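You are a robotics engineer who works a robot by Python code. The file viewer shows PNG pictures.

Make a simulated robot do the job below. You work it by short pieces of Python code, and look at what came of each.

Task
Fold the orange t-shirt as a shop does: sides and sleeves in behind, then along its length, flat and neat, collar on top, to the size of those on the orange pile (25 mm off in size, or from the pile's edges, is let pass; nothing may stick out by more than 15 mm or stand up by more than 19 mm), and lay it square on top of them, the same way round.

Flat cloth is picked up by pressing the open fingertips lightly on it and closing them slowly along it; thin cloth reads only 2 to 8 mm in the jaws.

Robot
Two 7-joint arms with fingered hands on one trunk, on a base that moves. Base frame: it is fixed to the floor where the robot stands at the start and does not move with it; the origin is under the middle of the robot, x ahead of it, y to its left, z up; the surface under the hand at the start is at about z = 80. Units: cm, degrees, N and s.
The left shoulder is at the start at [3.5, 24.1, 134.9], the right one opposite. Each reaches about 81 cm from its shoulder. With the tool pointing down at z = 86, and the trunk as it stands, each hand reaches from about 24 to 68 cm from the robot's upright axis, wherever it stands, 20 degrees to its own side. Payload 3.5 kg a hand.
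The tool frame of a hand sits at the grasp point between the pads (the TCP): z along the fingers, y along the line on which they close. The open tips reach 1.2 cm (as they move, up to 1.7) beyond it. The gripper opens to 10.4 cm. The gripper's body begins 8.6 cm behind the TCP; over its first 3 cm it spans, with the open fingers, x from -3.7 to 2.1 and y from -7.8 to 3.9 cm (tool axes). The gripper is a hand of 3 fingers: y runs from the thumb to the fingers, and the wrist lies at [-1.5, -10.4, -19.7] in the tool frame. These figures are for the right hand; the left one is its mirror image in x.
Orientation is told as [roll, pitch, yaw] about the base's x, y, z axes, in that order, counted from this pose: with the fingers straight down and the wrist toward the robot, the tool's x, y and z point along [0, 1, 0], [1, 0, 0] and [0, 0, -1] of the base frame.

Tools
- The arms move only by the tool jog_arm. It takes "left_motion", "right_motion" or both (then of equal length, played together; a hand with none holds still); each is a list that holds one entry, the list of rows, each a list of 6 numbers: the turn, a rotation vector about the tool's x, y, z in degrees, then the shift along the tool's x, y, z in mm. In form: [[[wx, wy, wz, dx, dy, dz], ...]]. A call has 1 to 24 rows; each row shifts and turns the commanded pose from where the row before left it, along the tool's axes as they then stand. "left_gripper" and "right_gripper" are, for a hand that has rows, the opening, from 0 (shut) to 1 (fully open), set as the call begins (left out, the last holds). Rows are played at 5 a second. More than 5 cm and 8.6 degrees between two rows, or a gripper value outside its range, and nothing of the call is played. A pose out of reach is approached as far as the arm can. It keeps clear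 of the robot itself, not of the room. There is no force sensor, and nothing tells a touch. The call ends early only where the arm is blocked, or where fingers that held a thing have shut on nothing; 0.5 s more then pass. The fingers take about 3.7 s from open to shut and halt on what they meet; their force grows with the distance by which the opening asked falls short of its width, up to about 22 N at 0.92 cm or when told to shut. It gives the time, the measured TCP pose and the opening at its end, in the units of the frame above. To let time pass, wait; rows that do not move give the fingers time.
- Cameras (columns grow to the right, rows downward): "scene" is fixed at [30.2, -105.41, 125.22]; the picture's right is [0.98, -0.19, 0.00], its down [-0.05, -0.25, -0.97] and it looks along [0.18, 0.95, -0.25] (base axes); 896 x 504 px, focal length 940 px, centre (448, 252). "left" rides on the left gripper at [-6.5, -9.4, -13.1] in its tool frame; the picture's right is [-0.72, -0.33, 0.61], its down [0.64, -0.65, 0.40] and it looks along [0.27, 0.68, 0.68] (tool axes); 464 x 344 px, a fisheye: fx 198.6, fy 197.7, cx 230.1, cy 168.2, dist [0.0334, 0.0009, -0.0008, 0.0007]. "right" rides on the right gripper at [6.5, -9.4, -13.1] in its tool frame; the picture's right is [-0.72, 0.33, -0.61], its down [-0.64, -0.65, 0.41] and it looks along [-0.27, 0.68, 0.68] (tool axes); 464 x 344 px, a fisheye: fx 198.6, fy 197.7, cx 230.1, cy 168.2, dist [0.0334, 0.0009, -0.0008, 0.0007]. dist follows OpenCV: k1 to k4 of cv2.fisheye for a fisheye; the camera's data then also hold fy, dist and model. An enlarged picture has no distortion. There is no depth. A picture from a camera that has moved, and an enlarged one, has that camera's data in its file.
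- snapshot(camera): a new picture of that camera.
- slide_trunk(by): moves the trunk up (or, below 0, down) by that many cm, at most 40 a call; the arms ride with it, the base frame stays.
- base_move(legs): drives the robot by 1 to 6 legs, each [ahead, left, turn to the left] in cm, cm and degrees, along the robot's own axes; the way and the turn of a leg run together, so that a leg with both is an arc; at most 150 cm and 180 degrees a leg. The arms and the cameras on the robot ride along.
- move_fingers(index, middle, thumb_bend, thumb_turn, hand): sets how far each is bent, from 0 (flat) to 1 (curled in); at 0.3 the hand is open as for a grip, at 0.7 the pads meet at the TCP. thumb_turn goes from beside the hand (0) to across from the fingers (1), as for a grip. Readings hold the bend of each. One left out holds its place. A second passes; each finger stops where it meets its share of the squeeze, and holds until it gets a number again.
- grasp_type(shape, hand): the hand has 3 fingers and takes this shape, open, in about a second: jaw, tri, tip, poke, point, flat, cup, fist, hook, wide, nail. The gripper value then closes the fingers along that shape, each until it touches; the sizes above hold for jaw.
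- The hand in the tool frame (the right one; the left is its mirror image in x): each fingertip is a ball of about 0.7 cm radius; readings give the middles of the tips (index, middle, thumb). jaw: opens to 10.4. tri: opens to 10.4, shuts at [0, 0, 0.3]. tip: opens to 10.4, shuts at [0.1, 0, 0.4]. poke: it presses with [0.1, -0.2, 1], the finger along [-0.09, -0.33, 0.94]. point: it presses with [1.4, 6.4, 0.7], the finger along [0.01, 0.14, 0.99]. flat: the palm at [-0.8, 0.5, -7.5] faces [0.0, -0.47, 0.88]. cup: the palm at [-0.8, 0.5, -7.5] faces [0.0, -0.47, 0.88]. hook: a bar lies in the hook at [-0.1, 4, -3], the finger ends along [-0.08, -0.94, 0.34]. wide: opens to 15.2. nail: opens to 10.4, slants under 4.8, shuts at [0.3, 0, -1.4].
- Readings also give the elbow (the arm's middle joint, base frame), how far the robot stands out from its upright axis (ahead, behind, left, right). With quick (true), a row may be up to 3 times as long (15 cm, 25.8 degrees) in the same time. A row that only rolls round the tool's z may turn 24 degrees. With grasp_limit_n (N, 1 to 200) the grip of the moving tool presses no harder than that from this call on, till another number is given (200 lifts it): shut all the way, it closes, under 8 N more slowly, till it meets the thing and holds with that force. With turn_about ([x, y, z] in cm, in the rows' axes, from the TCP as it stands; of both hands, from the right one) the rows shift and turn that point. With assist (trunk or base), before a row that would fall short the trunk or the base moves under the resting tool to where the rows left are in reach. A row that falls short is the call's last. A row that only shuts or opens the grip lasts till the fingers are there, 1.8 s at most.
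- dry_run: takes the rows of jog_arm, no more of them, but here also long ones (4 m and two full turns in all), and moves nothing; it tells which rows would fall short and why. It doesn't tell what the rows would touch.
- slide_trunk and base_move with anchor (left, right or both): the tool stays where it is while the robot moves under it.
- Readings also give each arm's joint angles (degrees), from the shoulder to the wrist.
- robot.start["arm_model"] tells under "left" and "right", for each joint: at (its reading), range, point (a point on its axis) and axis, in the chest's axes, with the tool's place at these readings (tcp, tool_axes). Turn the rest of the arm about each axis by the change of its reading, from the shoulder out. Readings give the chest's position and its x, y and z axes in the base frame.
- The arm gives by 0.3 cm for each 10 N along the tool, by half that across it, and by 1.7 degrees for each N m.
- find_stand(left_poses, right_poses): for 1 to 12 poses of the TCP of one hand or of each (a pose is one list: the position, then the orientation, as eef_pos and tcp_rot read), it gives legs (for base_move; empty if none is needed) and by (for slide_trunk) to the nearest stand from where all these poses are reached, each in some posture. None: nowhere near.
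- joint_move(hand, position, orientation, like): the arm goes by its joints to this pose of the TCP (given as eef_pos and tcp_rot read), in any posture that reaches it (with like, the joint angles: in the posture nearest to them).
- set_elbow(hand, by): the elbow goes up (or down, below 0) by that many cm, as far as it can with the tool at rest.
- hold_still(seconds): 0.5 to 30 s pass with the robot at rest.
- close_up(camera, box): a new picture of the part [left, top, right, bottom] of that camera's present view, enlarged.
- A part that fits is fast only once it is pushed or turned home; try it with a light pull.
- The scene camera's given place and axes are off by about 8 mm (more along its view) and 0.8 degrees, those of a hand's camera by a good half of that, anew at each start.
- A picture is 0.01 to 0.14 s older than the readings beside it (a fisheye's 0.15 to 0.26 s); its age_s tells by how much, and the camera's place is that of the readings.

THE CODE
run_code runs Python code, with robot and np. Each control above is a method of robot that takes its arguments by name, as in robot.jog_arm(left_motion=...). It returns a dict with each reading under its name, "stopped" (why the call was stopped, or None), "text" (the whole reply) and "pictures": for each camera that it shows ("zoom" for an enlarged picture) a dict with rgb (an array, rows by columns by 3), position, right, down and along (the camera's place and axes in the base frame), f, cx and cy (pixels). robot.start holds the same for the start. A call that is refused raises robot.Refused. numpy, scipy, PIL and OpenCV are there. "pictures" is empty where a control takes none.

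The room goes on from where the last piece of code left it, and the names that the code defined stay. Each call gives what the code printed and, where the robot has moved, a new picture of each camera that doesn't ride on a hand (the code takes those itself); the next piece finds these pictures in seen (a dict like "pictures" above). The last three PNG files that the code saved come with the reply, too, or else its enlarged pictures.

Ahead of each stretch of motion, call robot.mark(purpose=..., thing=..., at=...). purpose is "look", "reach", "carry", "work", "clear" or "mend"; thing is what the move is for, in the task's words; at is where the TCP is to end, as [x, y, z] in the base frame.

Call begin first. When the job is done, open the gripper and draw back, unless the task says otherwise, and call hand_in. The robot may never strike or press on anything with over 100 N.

Request:
begin()

```text
The code runs in /workdir/runs/start0.
time_s: 0.0
left_eef_pos: [39.59, 10.36, 109.23]
left_tcp_rot: [0.0, 0.2, 0.1]
left_opening: 10.36
left_shape: jaw
left_bend: [0.3, 0.3, 0.3, 0.97]
left_fingertips: [[-0.66, 5.78, 0.26], [1.13, 5.93, 0.41], [0.05, -5.89, 0.19]]
left_joint angles: [20.3, -1.1, -27.8, 131.6, -10.6, -115.0, 21.8]
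left_elbow: [15.2, 22.1, 107.0]
right_eef_pos: [41.43, -21.22, 106.96]
right_tcp_rot: [0.0, 0.0, 0.0]
right_opening: 10.36
right_shape: jaw
right_bend: [0.3, 0.3, 0.3, 0.97]
right_fingertips: [[0.55, 5.85, 0.25], [-1.1, 5.89, 0.38], [-0.02, -5.93, 0.27]]
right_joint angles: [25.1, 38.2, -29.0, 132.4, 24.0, -98.0, 44.9]
right_elbow: [15.3, -41.6, 113.2]
trunk travel left (down, up): [-44.4, 31.0]
robot x, y, heading: [0.22, 0.1, -0.3]
stands out: [49.0, 24.0, 30.0, 49.0]
chest position: [1.49, -0.0, 135.0]
chest axes: [[0.9991, 0.0, -0.0413], [0.0, 1.0, 0.0], [0.0413, 0.0, 0.9991]]
at 0 s; pictures: scene
```

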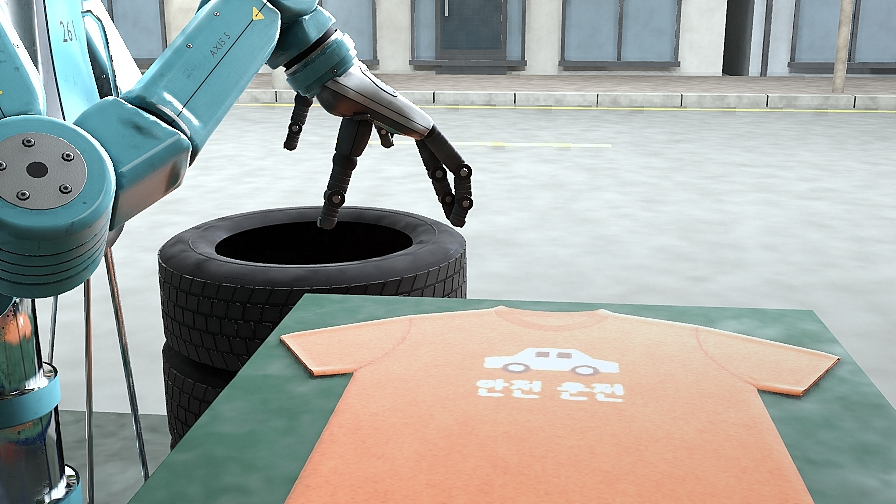

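```python
from PIL import Image
import json
print(robot.start.keys())
print(robot.start['arm_model'])
for c in ['left','right']:
    r=robot.snapshot(camera=c)
    p=r['pictures'][c]
    print({k:v for k,v in p.items() if k!='rgb'})
    Image.fromarray(p['rgb']).resize((928,688),Image.LANCZOS).save(f'{c}.png')
print({k:v for k,v in robot.start['pictures']['scene'].items() if k!='rgb'})
```

```text
dict_keys(['stopped', 'text', 'time_s', 'left_eef_pos', 'left_tcp_rot', 'left_opening', 'left_shape', 'left_bend', 'left_fingertips', 'left_joint angles', 'left_elbow', 'right_eef_pos', 'right_tcp_rot', 'right_opening', 'right_shape', 'right_bend', 'right_fingertips', 'right_joint angles', 'right_elbow', 'trunk travel left (down, up)', 'robot x, y, heading', 'stands out', 'chest position', 'chest axes', 'pictures', 'arm_model'])
{'left': {'at': [20.35, -1.1, -27.81, 131.63, -10.65, -114.97, 21.79], 'range': [[-66.0, 170.0], [-23.0, 147.0], [-147.0, 147.0], [2.0, 144.0], [-164.0, 164.0], [-115.0, 115.0], [-172.0, 172.0]], 'point': [[2.0, 17.35, 0.0], [2.0, 24.05, 0.0], [5.15, 23.88, -8.48], [14.86, 22.13, -27.37], [20.63, 18.21, -21.12], [27.95, 11.85, -4.86], [31.42, 11.86, -9.13]], 'axis': [[0.0, -1.0, 0.0], [0.9376, 0.0, 0.3477], [-0.3476, 0.0192, 0.9374], [-0.4433, -0.8844, -0.1463], [-0.3866, 0.3359, -0.8589], [-0.2862, -0.929, -0.2344], [-0.6316, -0.0011, 0.7753]], 'slides': [False, False, False, False, False, False, False], 'tcp': [39.13, 10.36, -24.18], 'tool_axes': [[-0.0017, 1.0, 0.0], [0.9993, 0.0017, 0.0378], [0.0378, 0.0, -0.9993]]}, 'right': {'at': [25.05, 38.19, -29.0, 132.43, 24.05, -98.01, 44.9], 'range': [[-66.0, 170.0], [-23.0, 147.0], [-147.0, 147.0], [2.0, 144.0], [-164.0, 164.0], [-115.0, 115.0], [-172.0, 172.0]], 'point': [[2.0, -17.35, 0.0], [2.0, -24.05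, 0.0], [5.01, -29.65, -6.44], [14.68, -41.6, -21.19], [21.21, -35.95, -17.58], [29.81, -22.73, -7.1], [33.3, -22.73, -11.35]], 'axis': [[0.0, -1.0, 0.0], [-0.9059, 0.0, -0.4235], [0.3328, -0.6182, -0.712], [0.2102, -0.6875, 0.6951], [0.454, 0.6984, 0.5534], [0.5448, -0.709, 0.4478], [0.6349, -0.0001, -0.7726]], 'slides': [False, False, False, False, False, False, False], 'tcp': [41.07, -21.22, -26.37], 'tool_axes': [[0.0007, 1.0, 0.0005], [0.9991, -0.0008, 0.0421], [0.0421, 0.0005, -0.9991]]}}
{'position': array([ 30.29,   3.75, 122.43]), 'right': array([-0.3267, -0.7202, -0.612 ]), 'down': array([-0.6556,  0.6391, -0.4021]), 'along': array([ 0.6807,  0.27  , -0.681 ]), 'f': 198.6, 'cx': 230.1, 'cy': 168.2, 'fy': 197.7, 'dist': array([ 0.0334,  0.0009, -0.0008,  0.0007]), 'model': 'fisheye', 'age_s': 0.199}
{'position': array([ 32.07, -14.74, 120.05]), 'right': array([ 0.3255, -0.7193,  0.6137]), 'down': array([-0.6526, -0.6406, -0.4047]), 'along': array([ 0.6842, -0.2688, -0.6779]), 'f': 198.6, 'cx': 230.1, 'cy': 168.2, 'fy': 197.7, 'dist': array([ 0.0334,  0.0009, -0.0008,  0.0007]), 'model': 'fisheye', 'age_s': 0.165}
{'position': array([  30.2 , -105.41,  125.22]), 'right': array([ 0.9818, -0.1898,  0.    ]), 'down': array([-0.0479, -0.2477, -0.9676]), 'along': array([ 0.1836,  0.9501, -0.2523]), 'f': 940.5, 'cx': 448.0, 'cy': 252.0, 'age_s': 0.032}
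at 0 s; pictures: left.png, right.png
```

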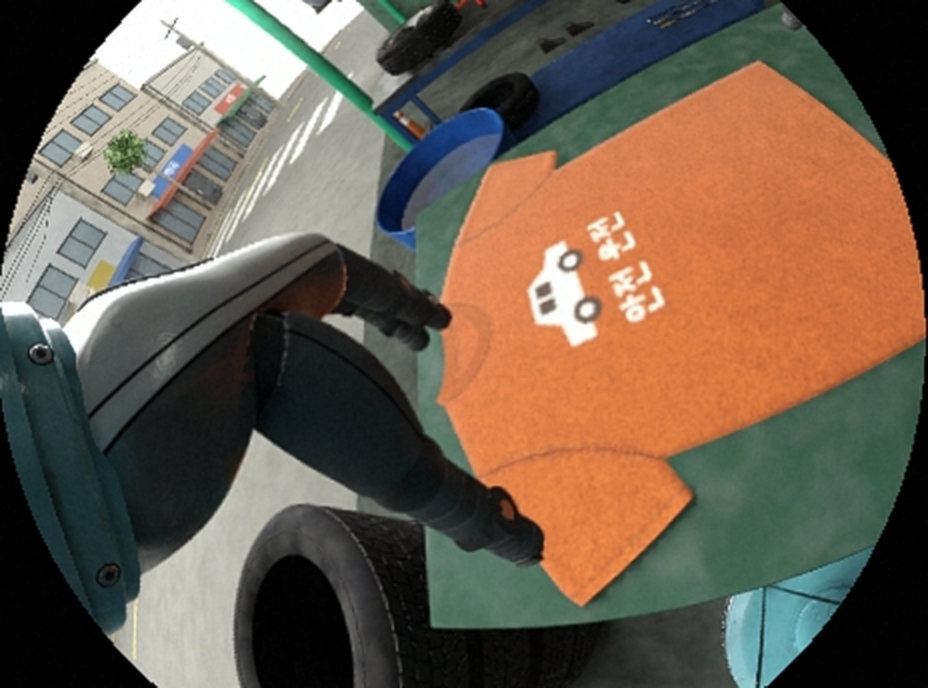

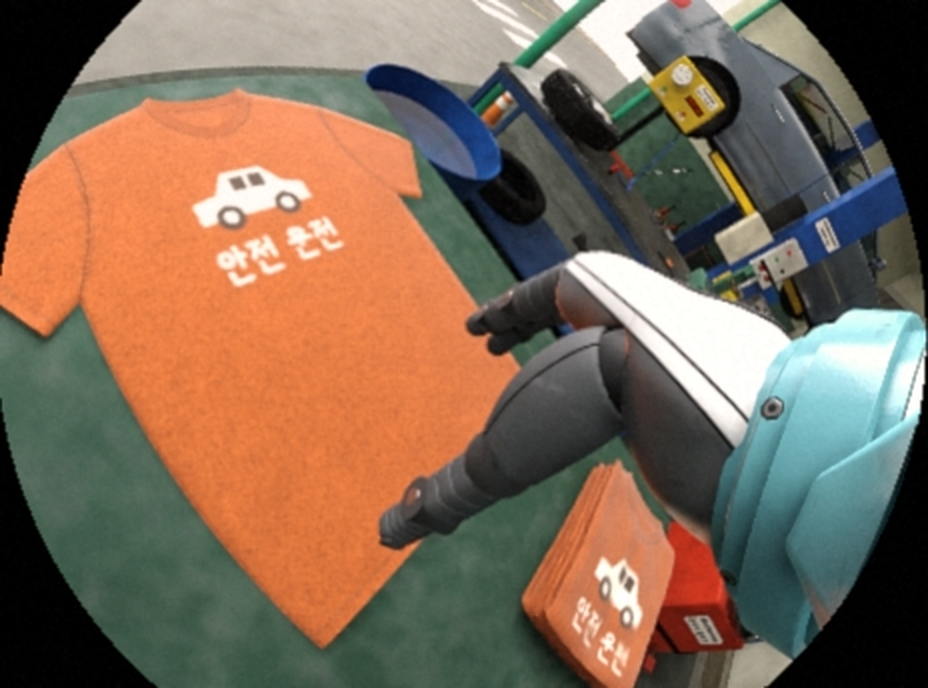

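```python
import cv2
from scipy.spatial.transform import Rotation as Rot
def proj(p,P):
    P=np.asarray(P,float); d=P-p['position']
    x=d@p['right']; y=d@p['down']; z=d@p['along']
    if p.get('model')=='fisheye':
        r=np.hypot(x,y); th=np.arctan2(r,z); k=p['dist']
        td=th*(1+k[0]*th**2+k[1]*th**4+k[2]*th**6+k[3]*th**8)
        s=td/np.maximum(r,1e-9)
        return np.stack([p['f']*x*s+p['cx'],p.get('fy',p['f'])*y*s+p['cy']],-1)
    z=np.where(z>1e-3,z,1e-3)
    return np.stack([p['f']*x/z+p['cx'],p.get('fy',p['f'])*y/z+p['cy']],-1)
def ray(p,uv):
    x=(uv[0]-p['cx'])/p['f']; y=(uv[1]-p['cy'])/p.get('fy',p['f'])
    if p.get('model')=='fisheye':
        td=np.hypot(x,y); th=td;k=p['dist']
        for i in range(20): th=td/(1+k[0]*th**2+k[1]*th**4+k[2]*th**6+k[3]*th**8)
        v=np.array([x/td*np.sin(th),y/td*np.sin(th),np.cos(th)])
    else: v=np.array([x,y,1.])
    d=v[0]*p['right']+v[1]*p['down']+v[2]*p['along']
    return d/np.linalg.norm(d)
def hit(p,uv,z=80):
    d=ray(p,uv); t=(z-p['position'][2])/d[2]; return p['position']+t*d
def tri(obs):
    A=np.zeros((3,3));b=np.zeros(3)
    for p,uv in obs:
        d=ray(p,uv);M=np.eye(3)-np.outer(d,d);A+=M;b+=M@p['position']
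    X=np.linalg.solve(A,b)
    return X,[float(np.linalg.norm(np.cross(X-p['position'],ray(p,uv)))) for p,uv in obs]
def top(p,z=80,xr=(10,120),yr=(-90,50),s=7,grid=10,name=None):
    # up = +x, left = +y
    xs=np.arange(xr[1],xr[0],-1/s); ys=np.arange(yr[1],yr[0],-1/s)
    Y,X=np.meshgrid(ys,xs)
    uv=proj(p,np.stack([X,Y,np.full_like(X,z)],-1)).astype(np.float32)
    im=cv2.remap(np.ascontiguousarray(p['rgb']),uv[...,0],uv[...,1],cv2.INTER_CUBIC)
    if grid:
        ov=im.copy()
        for x in np.arange(np.ceil(xr[0]/grid)*grid,xr[1],grid):
            r=int(round((xr[1]-x)*s)); cv2.line(ov,(0,r),(im.shape[1],r),(255,255,255),1)
        for y in np.arange(np.ceil(yr[0]/grid)*grid,yr[1],grid):
            c=int(round((yr[1]-y)*s)); cv2.line(ov,(c,0),(c,im.shape[0]),(255,255,255),1)
        im=cv2.addWeighted(im,.72,ov,.28,0)
        for x in np.arange(np.ceil(xr[0]/grid)*grid,xr[1],grid):
            r=int(round((xr[1]-x)*s)); cv2.putText(im,f'{x:g}',(2,r-2),0,.4,(255,255,0),1)
        for y in np.arange(np.ceil(yr[0]/grid)*grid,yr[1],grid):
            c=int(round((yr[1]-y)*s)); cv2.putText(im,f'{y:g}',(c+2,12),0,.4,(255,255,0),1)
    if name: Image.fromarray(im).save(name)
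    return im
def snap(c): return robot.snapshot(camera=c)['pictures'][c]
L0=snap('left');R0=snap('right');S0=snap('scene')
top(L0,name='a.png');top(R0,name='b.png');top(S0,name='c.png');
```

```text
at 0 s; pictures: a.png, b.png, c.png
```

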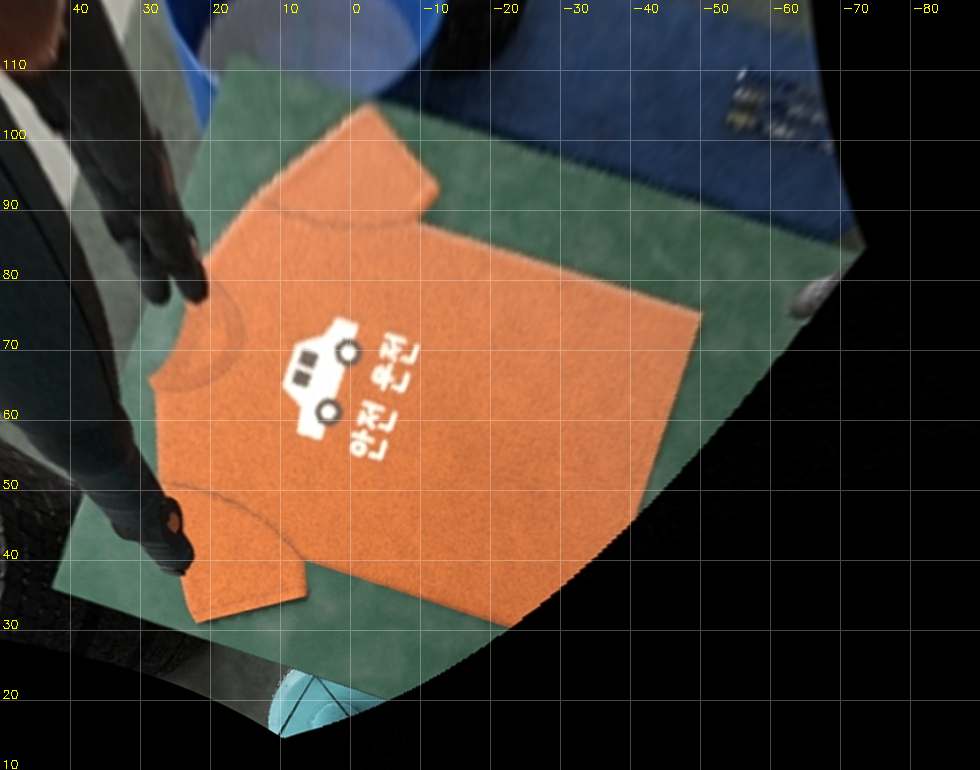

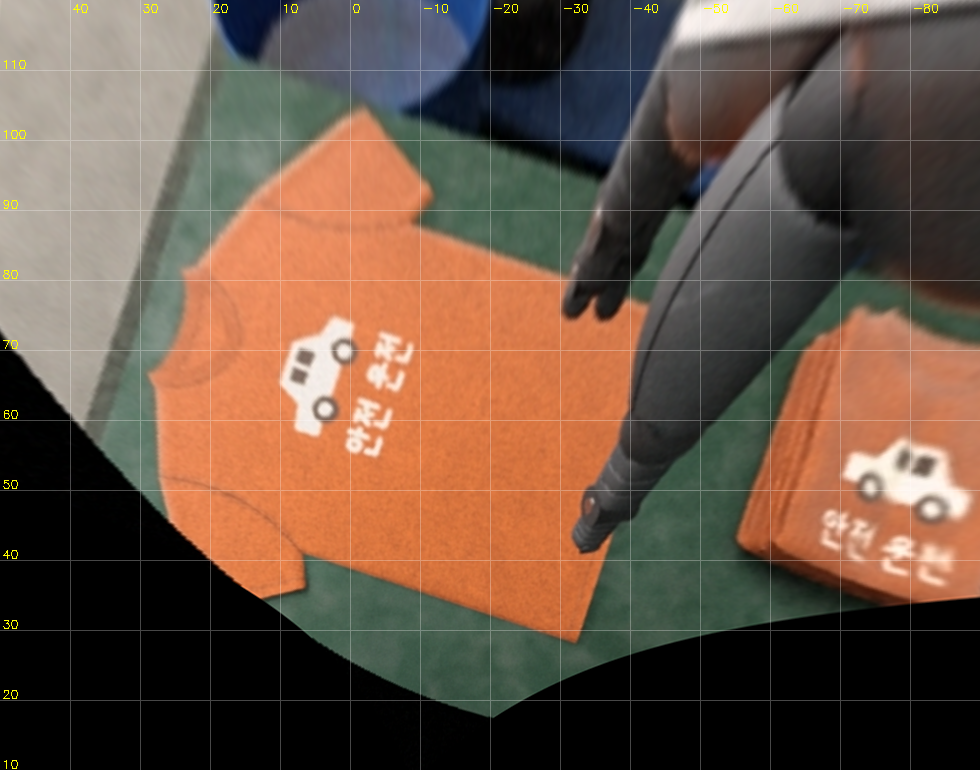

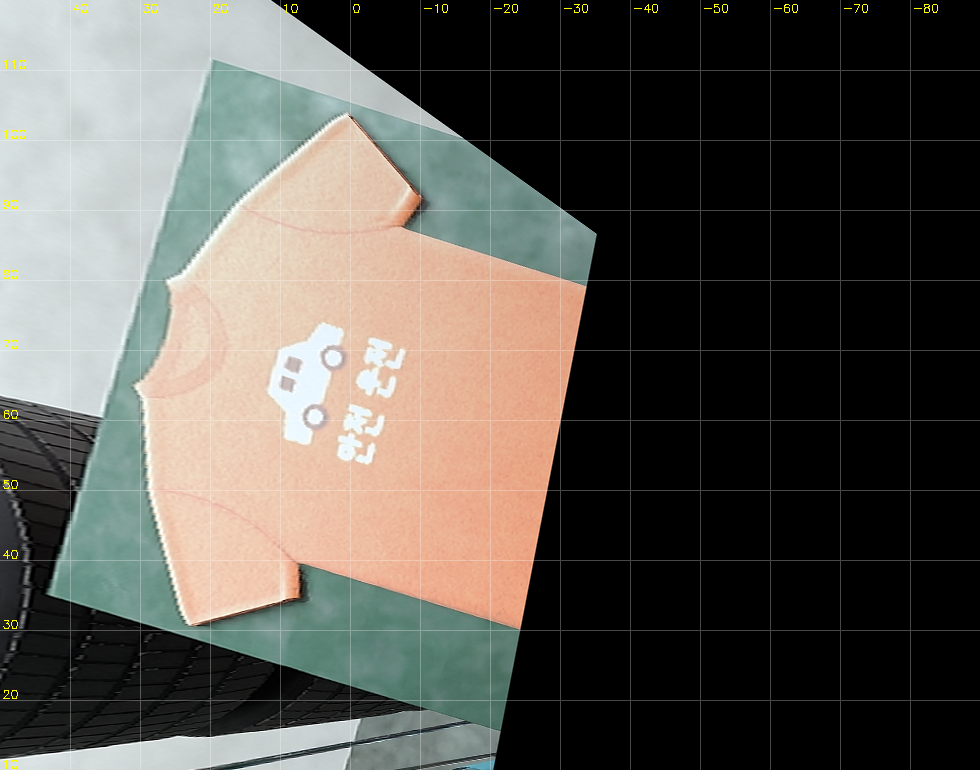

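```python
z1=robot.close_up(camera='right',box=[240,215,360,344])['pictures']['zoom']
z2=robot.close_up(camera='scene',box=[680,300,860,420])['pictures']['zoom']
z3=robot.close_up(camera='scene',box=[460,285,640,375])['pictures']['zoom']
for i,z in enumerate([z1,z2,z3]):
    print(z['rgb'].shape,{k:v for k,v in z.items() if k!='rgb'})
    Image.fromarray(z['rgb']).save(f'z{i}.png')
```

```text
(464, 464, 3) {'position': array([ 32.07, -14.74, 120.05]), 'right': array([ 0.3255, -0.7193,  0.6137]), 'down': array([-0.6526, -0.6406, -0.4047]), 'along': array([ 0.6842, -0.2688, -0.6779]), 'f': 385.2, 'cx': 17.3, 'cy': -93.0, 'age_s': 0.165}
(504, 896, 3) {'position': array([  30.2 , -105.41,  125.22]), 'right': array([ 0.9818, -0.1898,  0.    ]), 'down': array([-0.0479, -0.2477, -0.9676]), 'along': array([ 0.1836,  0.9501, -0.2523]), 'f': 3950.0, 'cx': -904.4, 'cy': -201.6, 'age_s': 0.032}
(504, 896, 3) {'position': array([  30.2 , -105.41,  125.22]), 'right': array([ 0.9818, -0.1898,  0.    ]), 'down': array([-0.0479, -0.2477, -0.9676]), 'along': array([ 0.1836,  0.9501, -0.2523]), 'f': 4681.5, 'cx': -59.7, 'cy': -136.3, 'age_s': 0.032}
at 0 s; pictures: z0.png, z1.png, z2.png
```

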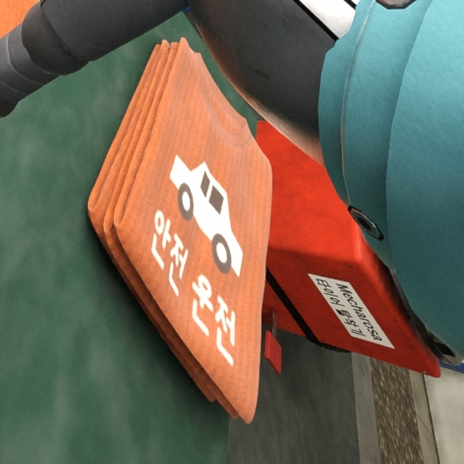

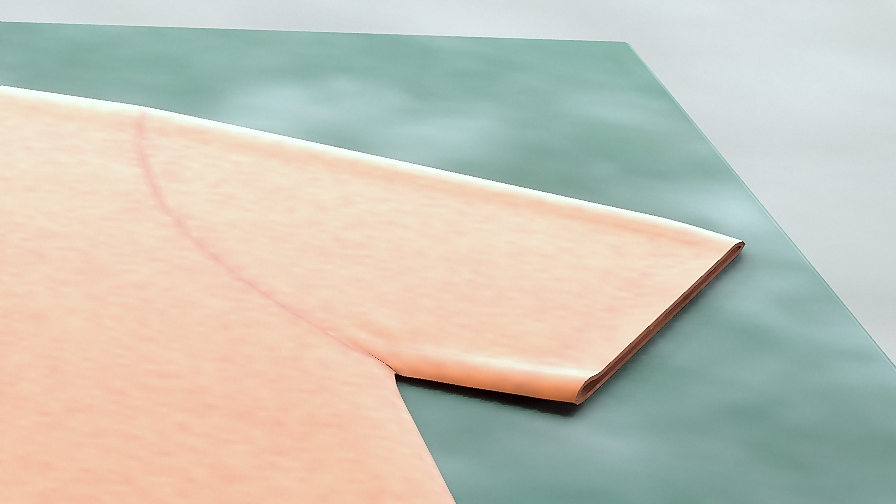

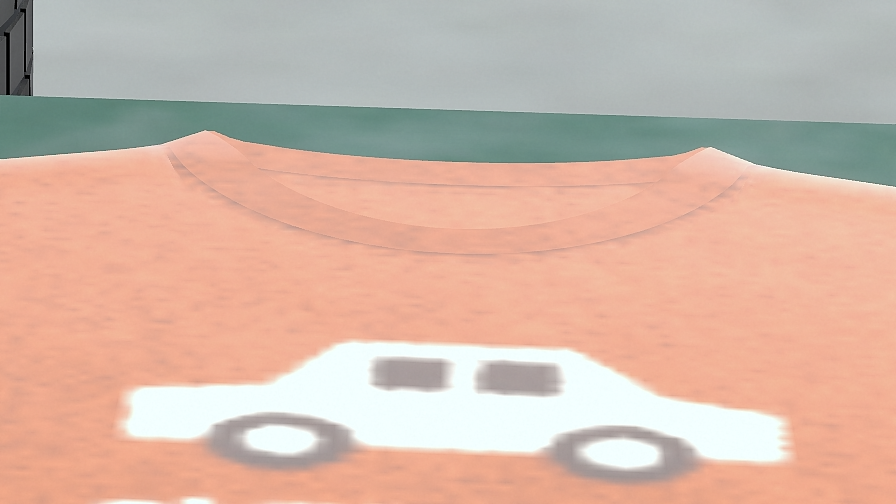

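```python
TH=np.radians(-17.0)
def Rz(a): return np.array([[np.cos(a),-np.sin(a),0],[np.sin(a),np.cos(a),0],[0,0,1]])
def T2B(P): return np.asarray(P,float)@Rz(TH).T
def B2T(P): return np.asarray(P,float)@Rz(TH)
def camT(p):
    q=dict(p)
    for k in ['position','right','down','along']: q[k]=B2T(p[k])
    return q
top(camT(R0),xr=(20,115),yr=(-90,60),s=7,name='a.png')
Z=robot.close_up(camera='right',box=[250,220,350,344])['pictures']['zoom']
Image.fromarray(Z['rgb']).resize((Z['rgb'].shape[1]*2,Z['rgb'].shape[0]*2),Image.LANCZOS).save('b.png')
print(Z['rgb'].shape)
top(camT(z1),z=85,xr=(40,100),yr=(-85,-30),s=14,grid=5,name='c.png');
```

```text
(464, 464, 3)
at 0 s; pictures: a.png, b.png, c.png
```

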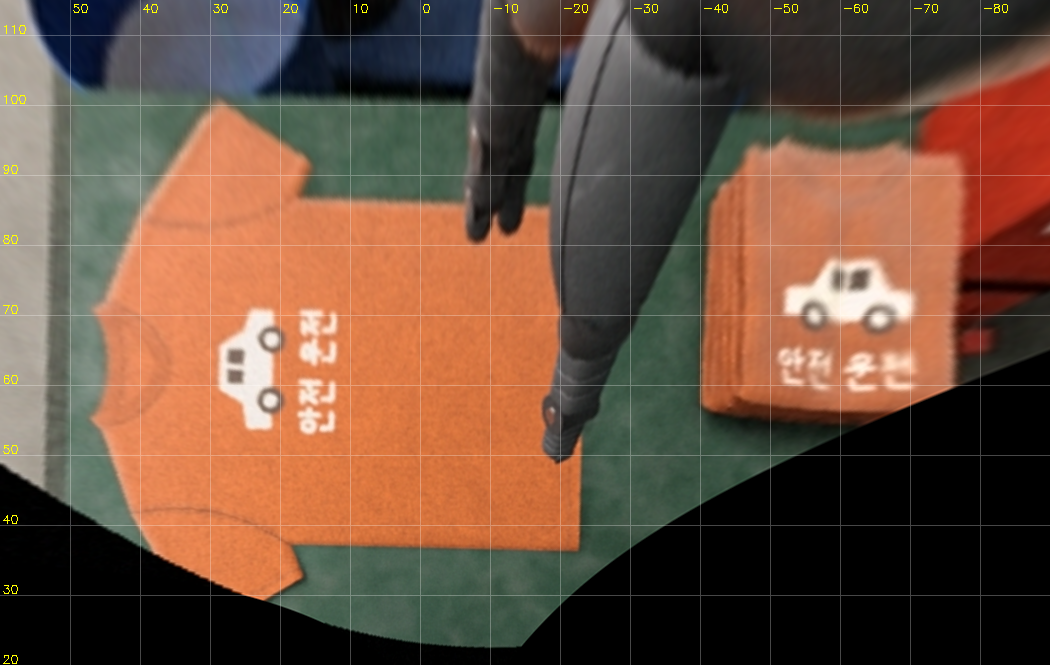

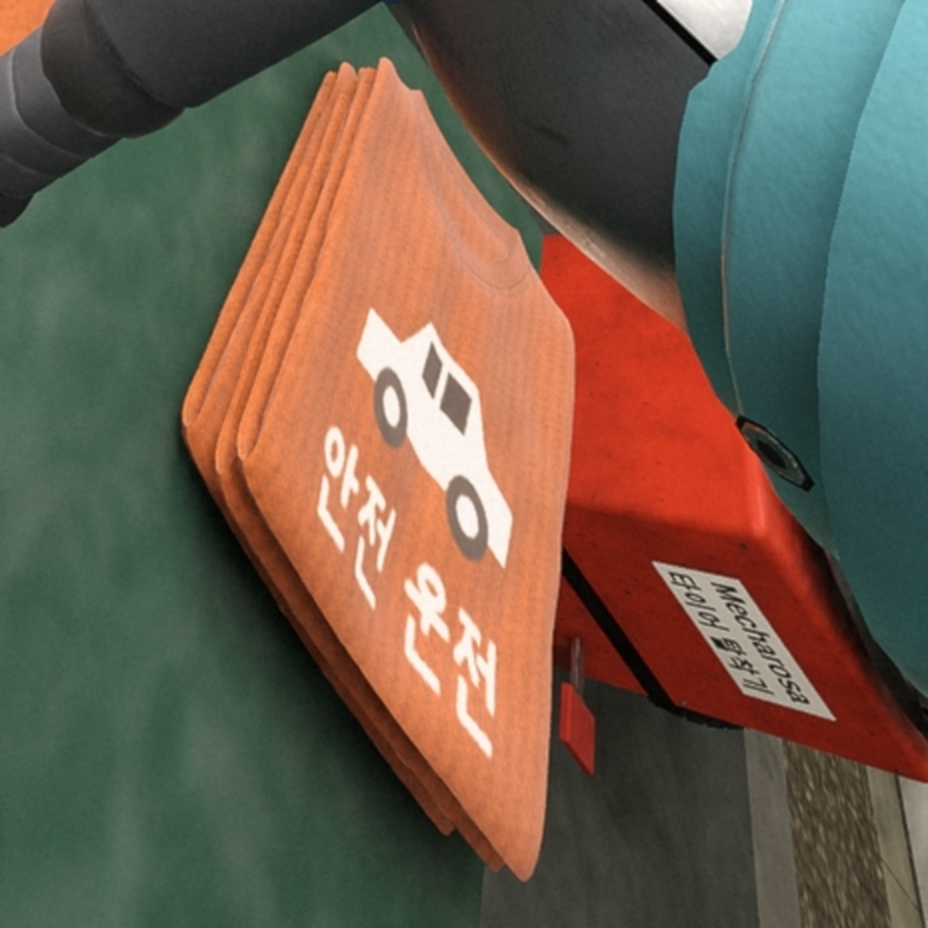

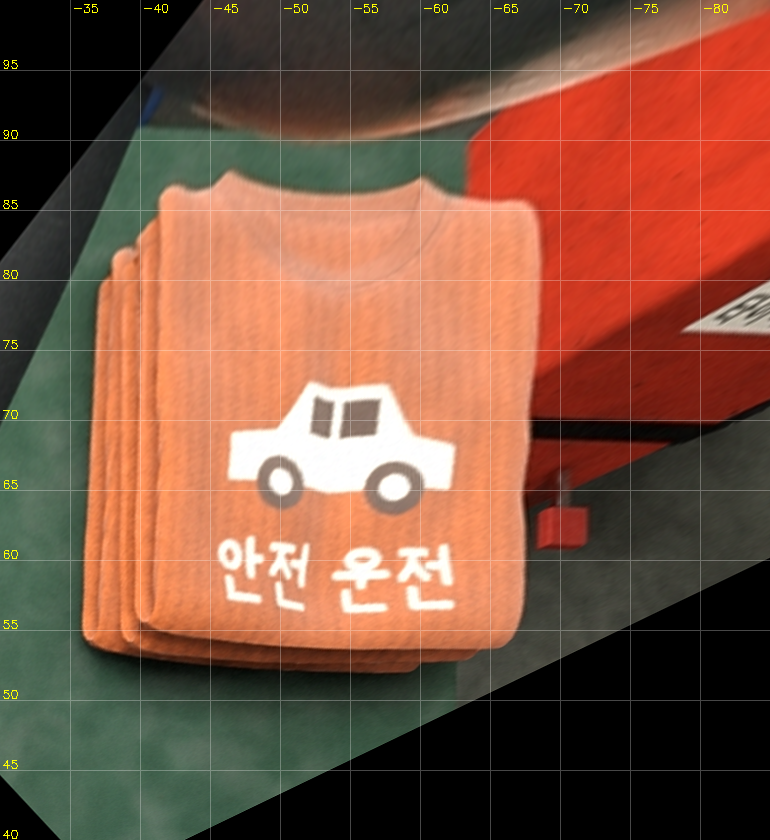

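```python
R0m=np.array([[0,1,0],[1,0,0],[0,0,-1.]]).T
def rpy2R(rpy): return Rot.from_euler('xyz',rpy,degrees=True).as_matrix()@R0m
def R2rpy(R): return Rot.from_matrix(R@R0m.T).as_euler('xyz',degrees=True)
for x in [60,68,72,76,80,85,90,100]:
    try:
        r=robot.find_stand(left_poses=[[x,20,80.8,0,0,0]],right_poses=[[x,-20,80.8,0,0,0]])
        print(x,r['text'])
    except Exception as e: print(x,e)
for uv in [(350,352),(440,375),(270,345),(258,122),(355,208)]:
    print(uv,B2T(hit(z1,uv,0)).round(1))
top(camT(R0),z=0,xr=(-20,260),yr=(-220,160),s=2.6,grid=20,name='a.png');
top(camT(L0),z=0,xr=(-40,240),yr=(-160,220),s=2.6,grid=20,name='b.png');
```

```text
60 legs: []
by: -20.0
68 legs: []
by: -30.0
72 legs: []
by: -40.0
76 legs: [[15.0, 7.5, 0.0]]
by: -20.0
80 legs: [[15.0, 7.5, 0.0]]
by: -20.0
85 legs: [[15.0, 7.5, 0.0]]
by: -20.0
90 legs: [[112.5, -15.0, 0.0]]
by: -20.0
100 legs: [[112.5, -22.5, 0.0]]
by: -10.0
(350, 352) [ 167.4 -296.8    0. ]
(440, 375) [ 222.4 -412.1    0. ]
(270, 345) [ 129.4 -226.6    0. ]
(258, 122) [ 223.  -206.8    0. ]
(355, 208) [ 258.4 -321.7    0. ]
at 0 s; pictures: scene, a.png, b.png
```

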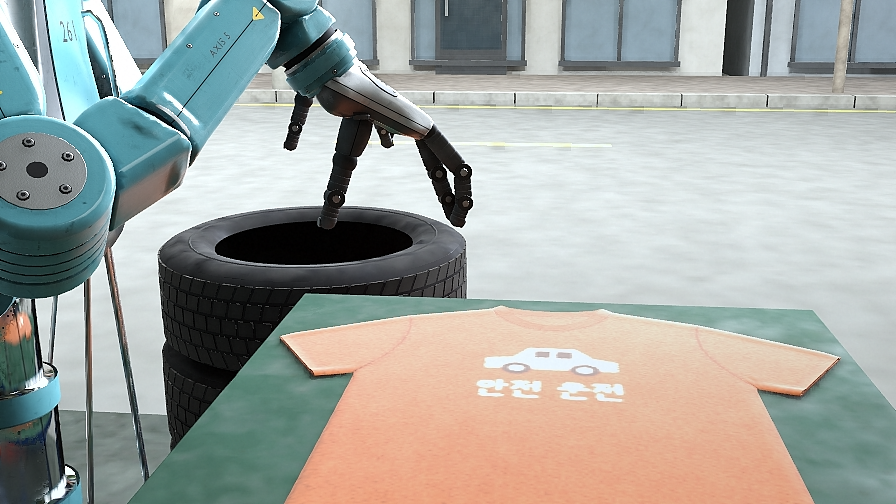

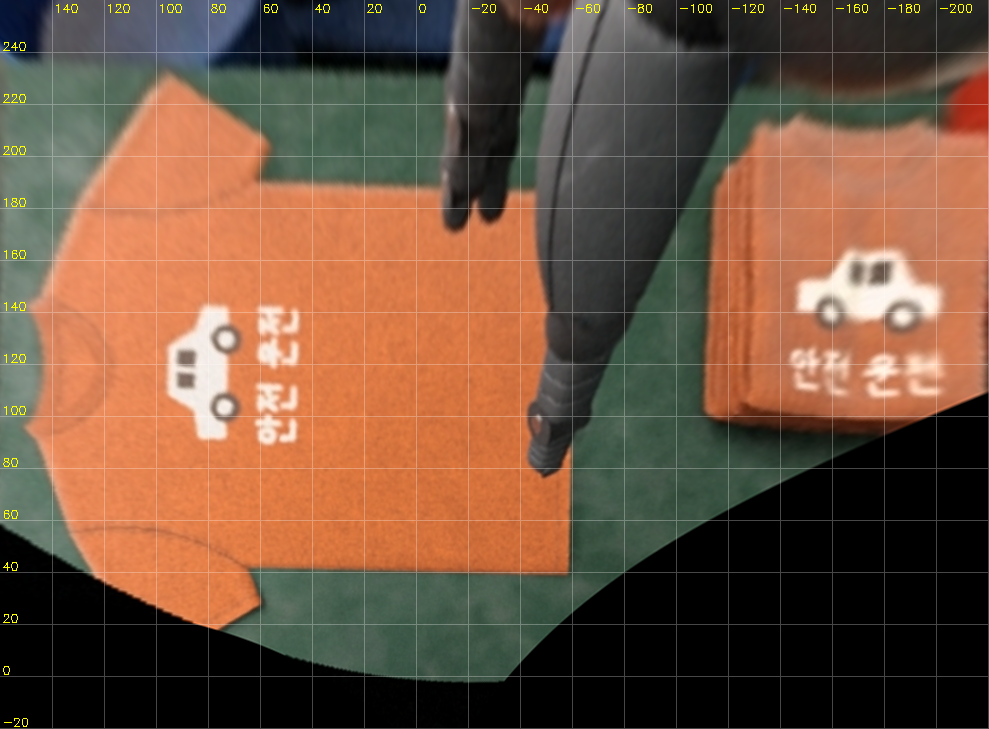

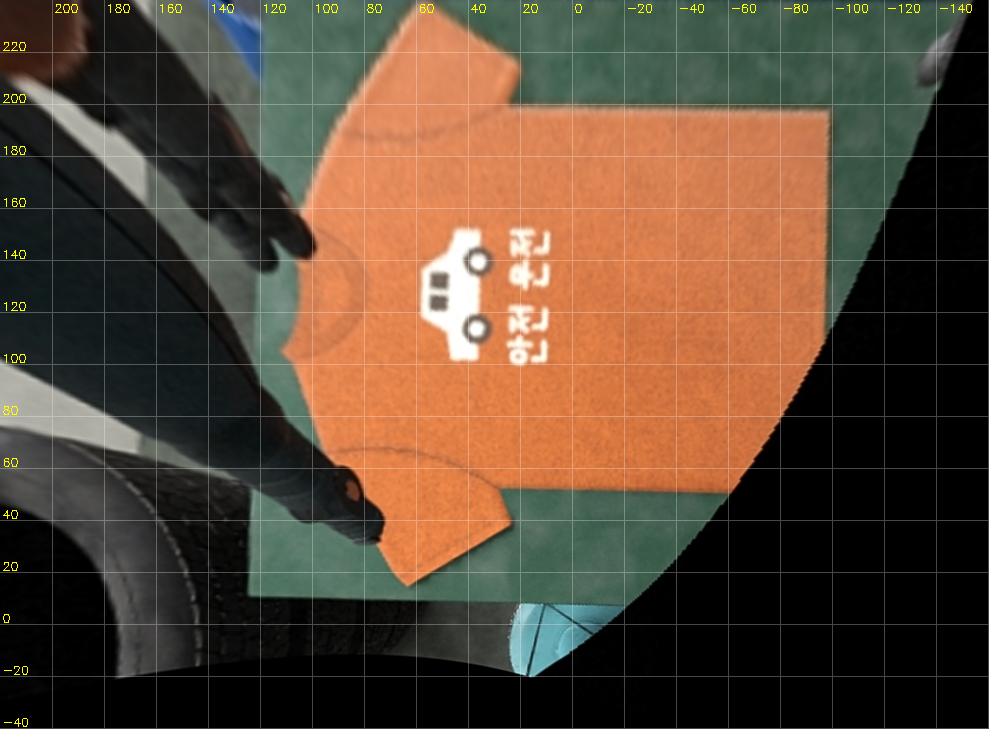

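```python
for pitch in [0,-5,-10,-15,-20]:
    out=[]
    for x in [66,68,70,72,73,74,75,76,77,78,80]:
        r=robot.find_stand(left_poses=[[x+.2,30,80.8,0,pitch,0]],right_poses=[[x+.2,-30,80.8,0,pitch,0]])
        out.append((x,r['by'] if not r['legs'] else 'base'))
    print(pitch,out)
print(rpy2R([0,-20,0]))
z=robot.close_up(camera='scene',box=[0,200,300,504])['pictures']['zoom']
Image.fromarray(z['rgb']).save('a.png')
def hity(p,uv,y):
    d=ray(p,uv); return p['position']+d*(y-p['position'][1])/d[1]
for uv in [(110,250),(128,400),(146,480),(96,440),(60,400),(0,400),(150,110)]:
    print(uv,hity(S0,uv,0).round(1),hity(S0,uv,-7).round(1))
```

```text
0 [(66, -30.0), (68, -30.0), (70, -40.0), (72, -40.0), (73, 'base'), (74, 'base'), (75, 'base'), (76, 'base'), (77, 'base'), (78, 'base'), (80, 'base')]
-5 [(66, -30.0), (68, -30.0), (70, 'base'), (72, -40.0), (73, -40.0), (74, -40.0), (75, 'base'), (76, 'base'), (77, 'base'), (78, 'base'), (80, 'base')]
-10 [(66, -30.0), (68, -30.0), (70, -30.0), (72, 'base'), (73, -40.0), (74, -40.0), (75, -40.0), (76, -40.0), (77, 'base'), (78, 'base'), (80, 'base')]
-15 [(66, -20.0), (68, -30.0), (70, -30.0), (72, -30.0), (73, 'base'), (74, -40.0), (75, -40.0), (76, -40.0), (77, -40.0), (78, 'base'), (80, 'base')]
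-20 [(66, -20.0), (68, -30.0), (70, -30.0), (72, -30.0), (73, -30.0), (74, 'base'), (75, -40.0), (76, -40.0), (77, -40.0), (78, -40.0), (80, 'base')]
[[ 0.          0.93969262  0.34202014]
 [ 1.          0.          0.        ]
 [ 0.          0.34202014 -0.93969262]]
(110, 250) [12.7  0.  99.3] [ 13.9  -7.  101. ]
(128, 400) [13.1  0.  81.5] [14.3 -7.  84.4]
(146, 480) [14.3  0.  71.3] [15.4 -7.  74.8]
(96, 440) [ 9.2  0.  76.9] [10.6 -7.  80.1]
(60, 400) [ 5.8  0.  82.1] [ 7.4 -7.  85. ]
(0, 400) [-0.5  0.  82.6] [ 1.5 -7.  85.5]
(150, 110) [ 18.1   0.  114.5] [ 18.9  -7.  115.2]
at 0 s; pictures: scene, a.png
```

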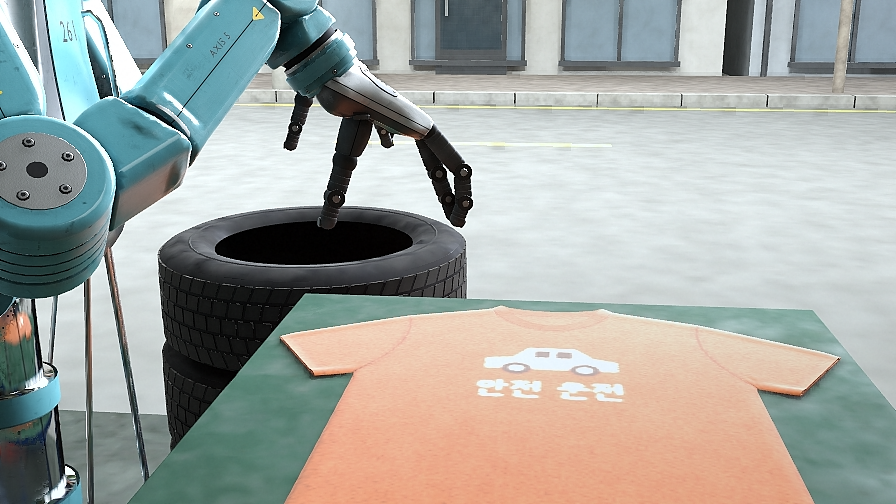

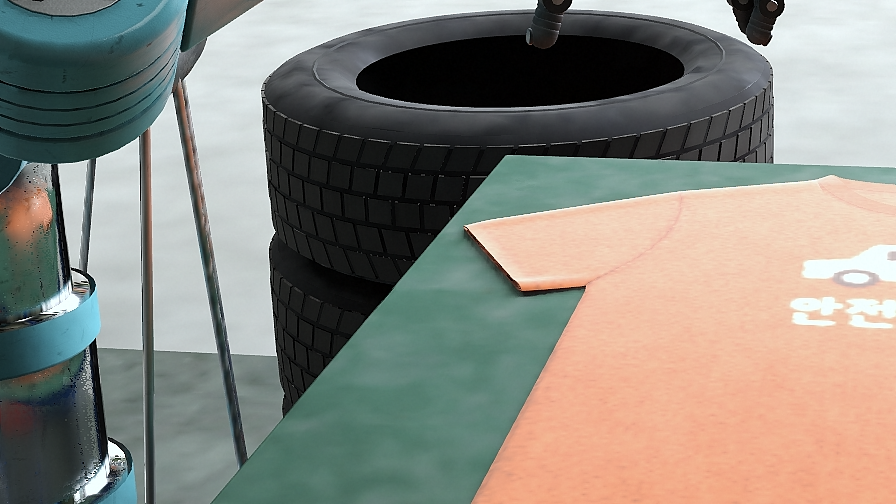

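```python
TH=np.radians(-18.2)
def zoom(c,box): return robot.close_up(camera=c,box=box)['pictures']['zoom']
def zoom_at(c,P,half=40,p=None):
    p=p or snap(c); u,v=proj(p,T2B(P)); H,W=p['rgb'].shape[:2]
    b=[int(max(0,u-half)),int(max(0,v-half)),int(min(W,u+half)),int(min(H,v+half))]
    return zoom(c,b)
def omask(im):
    im=im.astype(np.float32); return (im[...,0]-im[...,1])/(im.sum(-1)+30)
def outline(p,z,xr,yr,s=10,thr=0.03):
    im=top(camT(p),z=z,xr=xr,yr=yr,s=s,grid=0)
    m=(cv2.GaussianBlur(omask(im),(0,0),1.5)>thr).astype(np.uint8)
    cs,_=cv2.findContours(m,cv2.RETR_EXTERNAL,cv2.CHAIN_APPROX_NONE)
    c=max(cs,key=cv2.contourArea)
    return np.stack([xr[1]-c[:,0,1]/s,yr[1]-c[:,0,0]/s],1),c
for nm,p,thr in [('L',L0,.07),('R',R0,.07),('S',S0,.0)]:
    pts,c=outline(p,80.3,(15,110),(-35,55),thr=thr)
    ap=cv2.approxPolyDP(c,7,True)
    print(nm,[(round(110-a[0,1]/10,1),round(55-a[0,0]/10,1)) for a in ap])
AM=robot.start['arm_model']
def fk(hand,q):
    m=AM[hand]; R=np.eye(3); t=np.zeros(3); pts=[]
    for i in range(7):
        a=np.array(m['axis'][i]);p=np.array(m['point'][i])
        pts.append(R@p+t)
        Ri=Rot.from_rotvec(a/np.linalg.norm(a)*np.radians(q[i]-m['at'][i])).as_matrix()
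        t=R@(p-Ri@p)+t; R=R@Ri
    return R@np.array(m['tcp'])+t, R@np.array(m['tool_axes']).T, pts
from scipy.optimize import least_squares
def ik(hand,P,R,q0=None,w=0.002):
    m=AM[hand]; lo,hi=np.array(m['range']).T; q0=np.clip(np.array(q0 if q0 is not None else m['at']),lo+.1,hi-.1)
    def f(q):
        p,r,_=fk(hand,q); return np.r_[p-P,Rot.from_matrix(r@R.T).as_rotvec()*20,w*(q-q0)]
    s=least_squares(f,q0,bounds=(lo,hi)); return s.x,np.linalg.norm(s.fun[:6])
for h in ['left','right']:
    p,r,pts=fk(h,AM[h]['at']); print(h,np.round(pts,1).tolist(),np.linalg.norm(pts[3]-pts[1]),np.linalg.norm(pts[5]-pts[3]))
for x in [64,66,67,68,69,70]:
    q,e=ik('right',np.array([x-1.5,-30,80.8-105]),rpy2R([0,0,0])); print(x,q.round(0),round(e,2),fk('right',q)[2][3].round(1))
```

```text
L [(np.float64(86.5), np.float64(-23.6)), (np.float64(86.6), np.float64(17.5)), (np.float64(91.7), np.float64(16.9)), (np.float64(99.8), np.float64(29.1)), (np.float64(98.5), np.float64(31.7)), (np.float64(82.8), np.float64(41.4)), (np.float64(72.0), np.float64(45.5)), (np.float64(72.9), np.float64(48.2)), (np.float64(67.9), np.float64(44.5)), (np.float64(66.0), np.float64(46.0)), (np.float64(59.7), np.float64(45.5)), (np.float64(53.4), np.float64(47.6)), (np.float64(49.1), np.float64(45.1)), (np.float64(39.5), np.float64(42.2)), (np.float64(37.4), np.float64(38.8)), (np.float64(35.6), np.float64(39.4)), (np.float64(33.6), np.float64(38.1)), (np.float64(33.7), np.float64(36.3)), (np.float64(32.3), np.float64(34.5)), (np.float64(28.4), np.float64(34.7)), (np.float64(23.1), np.float64(31.0)), (np.float64(30.7), np.float64(17.3)), (np.float64(36.0), np.float64(18.0)), (np.float64(36.2), np.float64(-12.8)), (np.float64(56.0), np.float64(-24.6))]
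R [(np.float64(99.1), np.float64(31.0)), (np.float64(82.6), np.float64(41.7)), (np.float64(71.3), np.float64(45.9)), (np.float64(69.5), np.float64(47.5)), (np.float64(60.1), np.float64(45.7)), (np.float64(54.0), np.float64(47.6)), (np.float64(34.9), np.float64(39.0)), (np.float64(30.6), np.float64(29.9)), (np.float64(28.7), np.float64(22.6)), (np.float64(32.2), np.float64(17.3)), (np.float64(36.2), np.float64(18.8)), (np.float64(36.9), np.float64(18.1)), (np.float64(36.9), np.float64(-21.6)), (np.float64(52.6), np.float64(-21.8)), (np.float64(53.2), np.float64(-21.2)), (np.float64(50.4), np.float64(-20.1)), (np.float64(49.6), np.float64(-18.6)), (np.float64(51.7), np.float64(-16.4)), (np.float64(55.3), np.float64(-18.0)), (np.float64(57.8), np.float64(-16.5)), (np.float64(66.0), np.float64(-18.8)), (np.float64(70.6), np.float64(-18.9)), (np.float64(85.5), np.float64(-16.6)), (np.float64(85.4), np.float64(-12.7)), (np.float64(82.4), np.float64(-11.1)), (np.float64(85.3), np.float64(-8.8)), (np.float64(81.8), np.float64(-7.4)), (np.float64(81.1), np.float64(-6.1)), (np.float64(85.9), np.float64(-4.5)), (np.float64(86.1), np.float64(17.7)), (np.float64(87.3), np.float64(18.4)), (np.float64(90.7), np.float64(17.4)), (np.float64(91.9), np.float64(18.3))]
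S [(np.float64(98.2), np.float64(32.0)), (np.float64(81.3), np.float64(42.4)), (np.float64(70.3), np.float64(45.9)), (np.float64(67.3), np.float64(48.4)), (np.float64(60.1), np.float64(46.3)), (np.float64(52.1), np.float64(48.3)), (np.float64(50.0), np.float64(46.2)), (np.float64(37.8), np.float64(41.5)), (np.float64(24.8), np.float64(33.1)), (np.float64(22.5), np.float64(29.6)), (np.float64(31.3), np.float64(16.6)), (np.float64(35.6), np.float64(17.8)), (np.float64(36.4), np.float64(-14.8)), (np.float64(86.0), np.float64(-8.6)), (np.float64(85.3), np.float64(18.8)), (np.float64(90.5), np.float64(18.2))]
left [[2.0, 17.4, 0.0], [2.0, 24.0, 0.0], [5.2, 23.9, -8.5], [14.9, 22.1, -27.4], [20.6, 18.2, -21.1], [28.0, 11.8, -4.9], [31.4, 11.9, -9.1]] 30.30153296452178 27.995117431437933
right [[2.0, -17.4, 0.0], [2.0, -24.0, 0.0], [5.0, -29.6, -6.4], [14.7, -41.6, -21.2], [21.2, -36.0, -17.6], [29.8, -22.7, -7.1], [33.3, -22.7, -11.4]] 30.295230647743878 27.99146119801537
64 [ 55.  27. -28.  70.  33. -77.  14.] 0.0 [ 26.1 -36.6 -13.5]
66 [ 59.  24. -29.  62.  32. -74.  11.] 0.0 [ 27.4 -35.2 -12.2]
67 [ 61.  23. -29.  57.  32. -72.  10.] 0.0 [ 28.1 -34.4 -11.4]
68 [ 64.  21. -29.  51.  32. -70.   8.] 0.0 [ 28.8 -33.6 -10.5]
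69 [ 66.  19. -29.  45.  32. -68.   6.] 0.0 [ 29.5 -32.6  -9.3]
70 [ 69.  17. -29.  38.  32. -65.   4.] 0.01 [ 30.3 -31.5  -7.9]
at 0 s; pictures: none, as the robot has not moved
```

```python
from scipy.spatial.transform import Slerp
LAST=robot.start; LOG=[]
def rT(rpy): return rpy2R(rpy)          # orientation given in the table frame
def pose(h,r=None):
    r=r or LAST
    return B2T(r[h+'_eef_pos']), Rz(TH).T@rpy2R(r[h+'_tcp_rot'])
def basepose(r=None):
    r=r or LAST; x,y,a=r['robot x, y, heading']; p=B2T([x,y,0]); return p[0],p[1],a-np.degrees(TH)
def tips(h,r=None):
    r=r or LAST; P,R=pose(h,r); return P+np.array(r[h+'_fingertips'])@R.T
def show(r=None):
    r=r or LAST
    print('t',r['time_s'],'stopped',r['stopped'],'base',np.round(basepose(r),1),'chest',B2T(r['chest position']).round(1),'bow',round(np.degrees(np.arcsin(-r['chest axes'][0][2])),1),'trunk',r['trunk travel left (down, up)'])
    for h in ['left','right']:
        P,R=pose(h,r); print(' ',h,P.round(2),R2rpy(R).round(1),'open',r[h+'_opening'],'elbow',B2T(r[h+'_elbow']).round(0),'q',np.round(r[h+'_joint angles']).astype(int).tolist())
def upd(r):
    global LAST; LAST=r; LOG.append({k:v for k,v in r.items() if k!='pictures'}); return r
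def leg(frm,to):
    a=np.radians(frm[2]); d=np.array([to[0]-frm[0],to[1]-frm[1]]); d=np.array([[np.cos(a),np.sin(a)],[-np.sin(a),np.cos(a)]])@d
    w=np.radians(to[2]-frm[2])
    if abs(w)>1e-4:
        V=np.array([[np.sin(w),-(1-np.cos(w))],[1-np.cos(w),np.sin(w)]])/w; d=np.linalg.solve(V,d)
    return [float(d[0]),float(d[1]),float(np.degrees(w))]
def mark(purpose,thing,at): robot.mark(purpose=purpose,thing=thing,at=[float(v) for v in T2B(at)])
VIEWS=[]
def both():
    d={}
    for c in ['left','right']:
        p=snap(c); p['pose']=pose(c); p['hand']=c; d[c]=p; VIEWS.append(p)
    return d['left'],d['right']
L0,R0=both()
mark('reach','orange t-shirt, far fold line',[75.4,-20,81])
upd(robot.base_move(legs=[leg(basepose(),(0.6,11,0))])); show()
L1,R1=both()
```

```text
t 1.7 stopped None base [ 0.4 11.2  0.2] chest [  1.9  11.  135. ] bow 2.4 trunk [-44.4, 31.0]
  left [ 39.95  21.5  109.22] [0.  0.2 0.4] open 10.36 elbow [ 16.  33. 107.] q [20, -1, -28, 132, -11, -115, 22]
  right [ 41.95 -10.06 106.96] [0.  0.  0.2] open 10.36 elbow [ 16. -31. 113.] q [25, 38, -29, 132, 24, -98, 45]
at 2 s; pictures: scene
```

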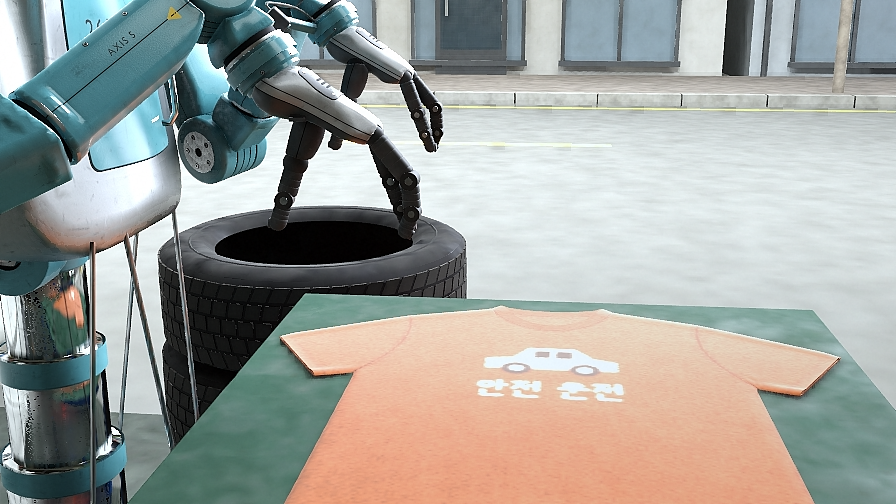

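```python
S1=seen['scene']
for uv in [(180,195),(190,440),(170,445),(93,500),(150,232),(60,258),(176,130)]:
    print(uv,[hity(camT(S1),uv,y).round(1).tolist() for y in (1,11,21)])
Image.fromarray(zoom('scene',[0,60,300,330])['rgb']).save('a.png')
def path_rows(wps,n,ease=True,times=None):
    # wps: list of (P,R); smooth path through them; gives rows and poses
    from scipy.interpolate import PchipInterpolator, CubicSpline
    Ps=np.array([w[0] for w in wps],float); Rs=Rot.from_matrix([w[1] for w in wps])
    if times is None:
        d=[max(np.linalg.norm(Ps[i+1]-Ps[i]),np.degrees((Rs[i].inv()*Rs[i+1]).magnitude())*.4,1e-3) for i in range(len(wps)-1)]
        times=np.r_[0,np.cumsum(d)]
    t=np.array(times,float); t/=t[-1]
    if ease:
        v=np.minimum(np.minimum(np.arange(n)+.7,n-np.arange(n)-.3),min(3,n/2)); s=np.r_[0,np.cumsum(v)]; s/=s[-1]
    else: s=np.linspace(0,1,n+1)
    s=np.clip(s,0,1)
    Pq=PchipInterpolator(t,Ps)(s); Rq=Slerp(t,Rs)(s).as_matrix()
    return poses_rows(list(zip(Pq,Rq)))
def poses_rows(ps):
    rows=[]
    for (P0,Ra),(P1,Rb) in zip(ps[:-1],ps[1:]):
        rows.append([float(x) for x in np.r_[np.degrees(Rot.from_matrix(Ra.T@Rb).as_rotvec()),Ra.T@(np.array(P1)-np.array(P0))*10]])
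    return rows
def W(P,rpy): return (np.array(P,float),rT(rpy))
CMD={}
def go(L=None,R=None,n=10,gl=None,gr=None,dry=False,ease=True,times=None,fromcmd=False,**kw):
    a={}
    for h,w,g in [('left',L,gl),('right',R,gr)]:
        if w is None: continue
        st=CMD[h] if fromcmd else pose(h)
        rows=path_rows([st]+list(w),n,ease,times)
        a[h+'_motion']=[rows]
        m=np.array(rows); 
        assert dry or (np.linalg.norm(m[:,:3],axis=1).max()<8.6 and np.linalg.norm(m[:,3:],axis=1).max()<50),('step',np.linalg.norm(m[:,:3],axis=1).max(),np.linalg.norm(m[:,3:],axis=1).max())
        if g is not None and not dry: a[h+'_gripper']=float(g)
    if dry:
        r=robot.dry_run(**a); print(r['text']); return r
    r=upd(robot.jog_arm(**a,**kw))
    for h,w in [('left',L),('right',R)]:
        if w is not None: CMD[h]=w[-1]
    show(); return r
go(L=[W([66,42,119],[0,-5,0])],R=[W([66,-20,119],[0,-5,0])],n=12,dry=True)
```

```text
(180, 195) [[21.9, 1.0, 106.3], [17.5, 11.0, 104.2], [13.2, 21.0, 102.2]]
(190, 440) [[20.9, 1.0, 78.5], [16.5, 11.0, 73.4], [12.1, 21.0, 68.3]]
(170, 445) [[18.6, 1.0, 77.8], [13.9, 11.0, 72.6], [9.2, 21.0, 67.4]]
(93, 500) [[8.7, 1.0, 70.2], [2.9, 11.0, 64.2], [-2.9, 21.0, 58.2]]
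(150, 232) [[18.3, 1.0, 102.3], [13.5, 11.0, 99.7], [8.8, 21.0, 97.2]]
(60, 258) [[7.8, 1.0, 99.1], [2.0, 11.0, 96.2], [-3.9, 21.0, 93.4]]
(176, 130) [[22.0, 1.0, 113.1], [17.6, 11.0, 111.7], [13.3, 21.0, 110.4]]
every row is in reach
left fingertips at the last pose, as now bent (base frame): [[81.1, 16.9, 119.2], [81.7, 18.4, 119.1], [70.2, 21.1, 118.3]]
right fingertips at the last pose, as now bent (base frame): [[62.1, -40.9, 119.2], [61.7, -42.5, 119.1], [50.9, -37.8, 118.3]]
at 2 s; pictures: scene, a.png
```

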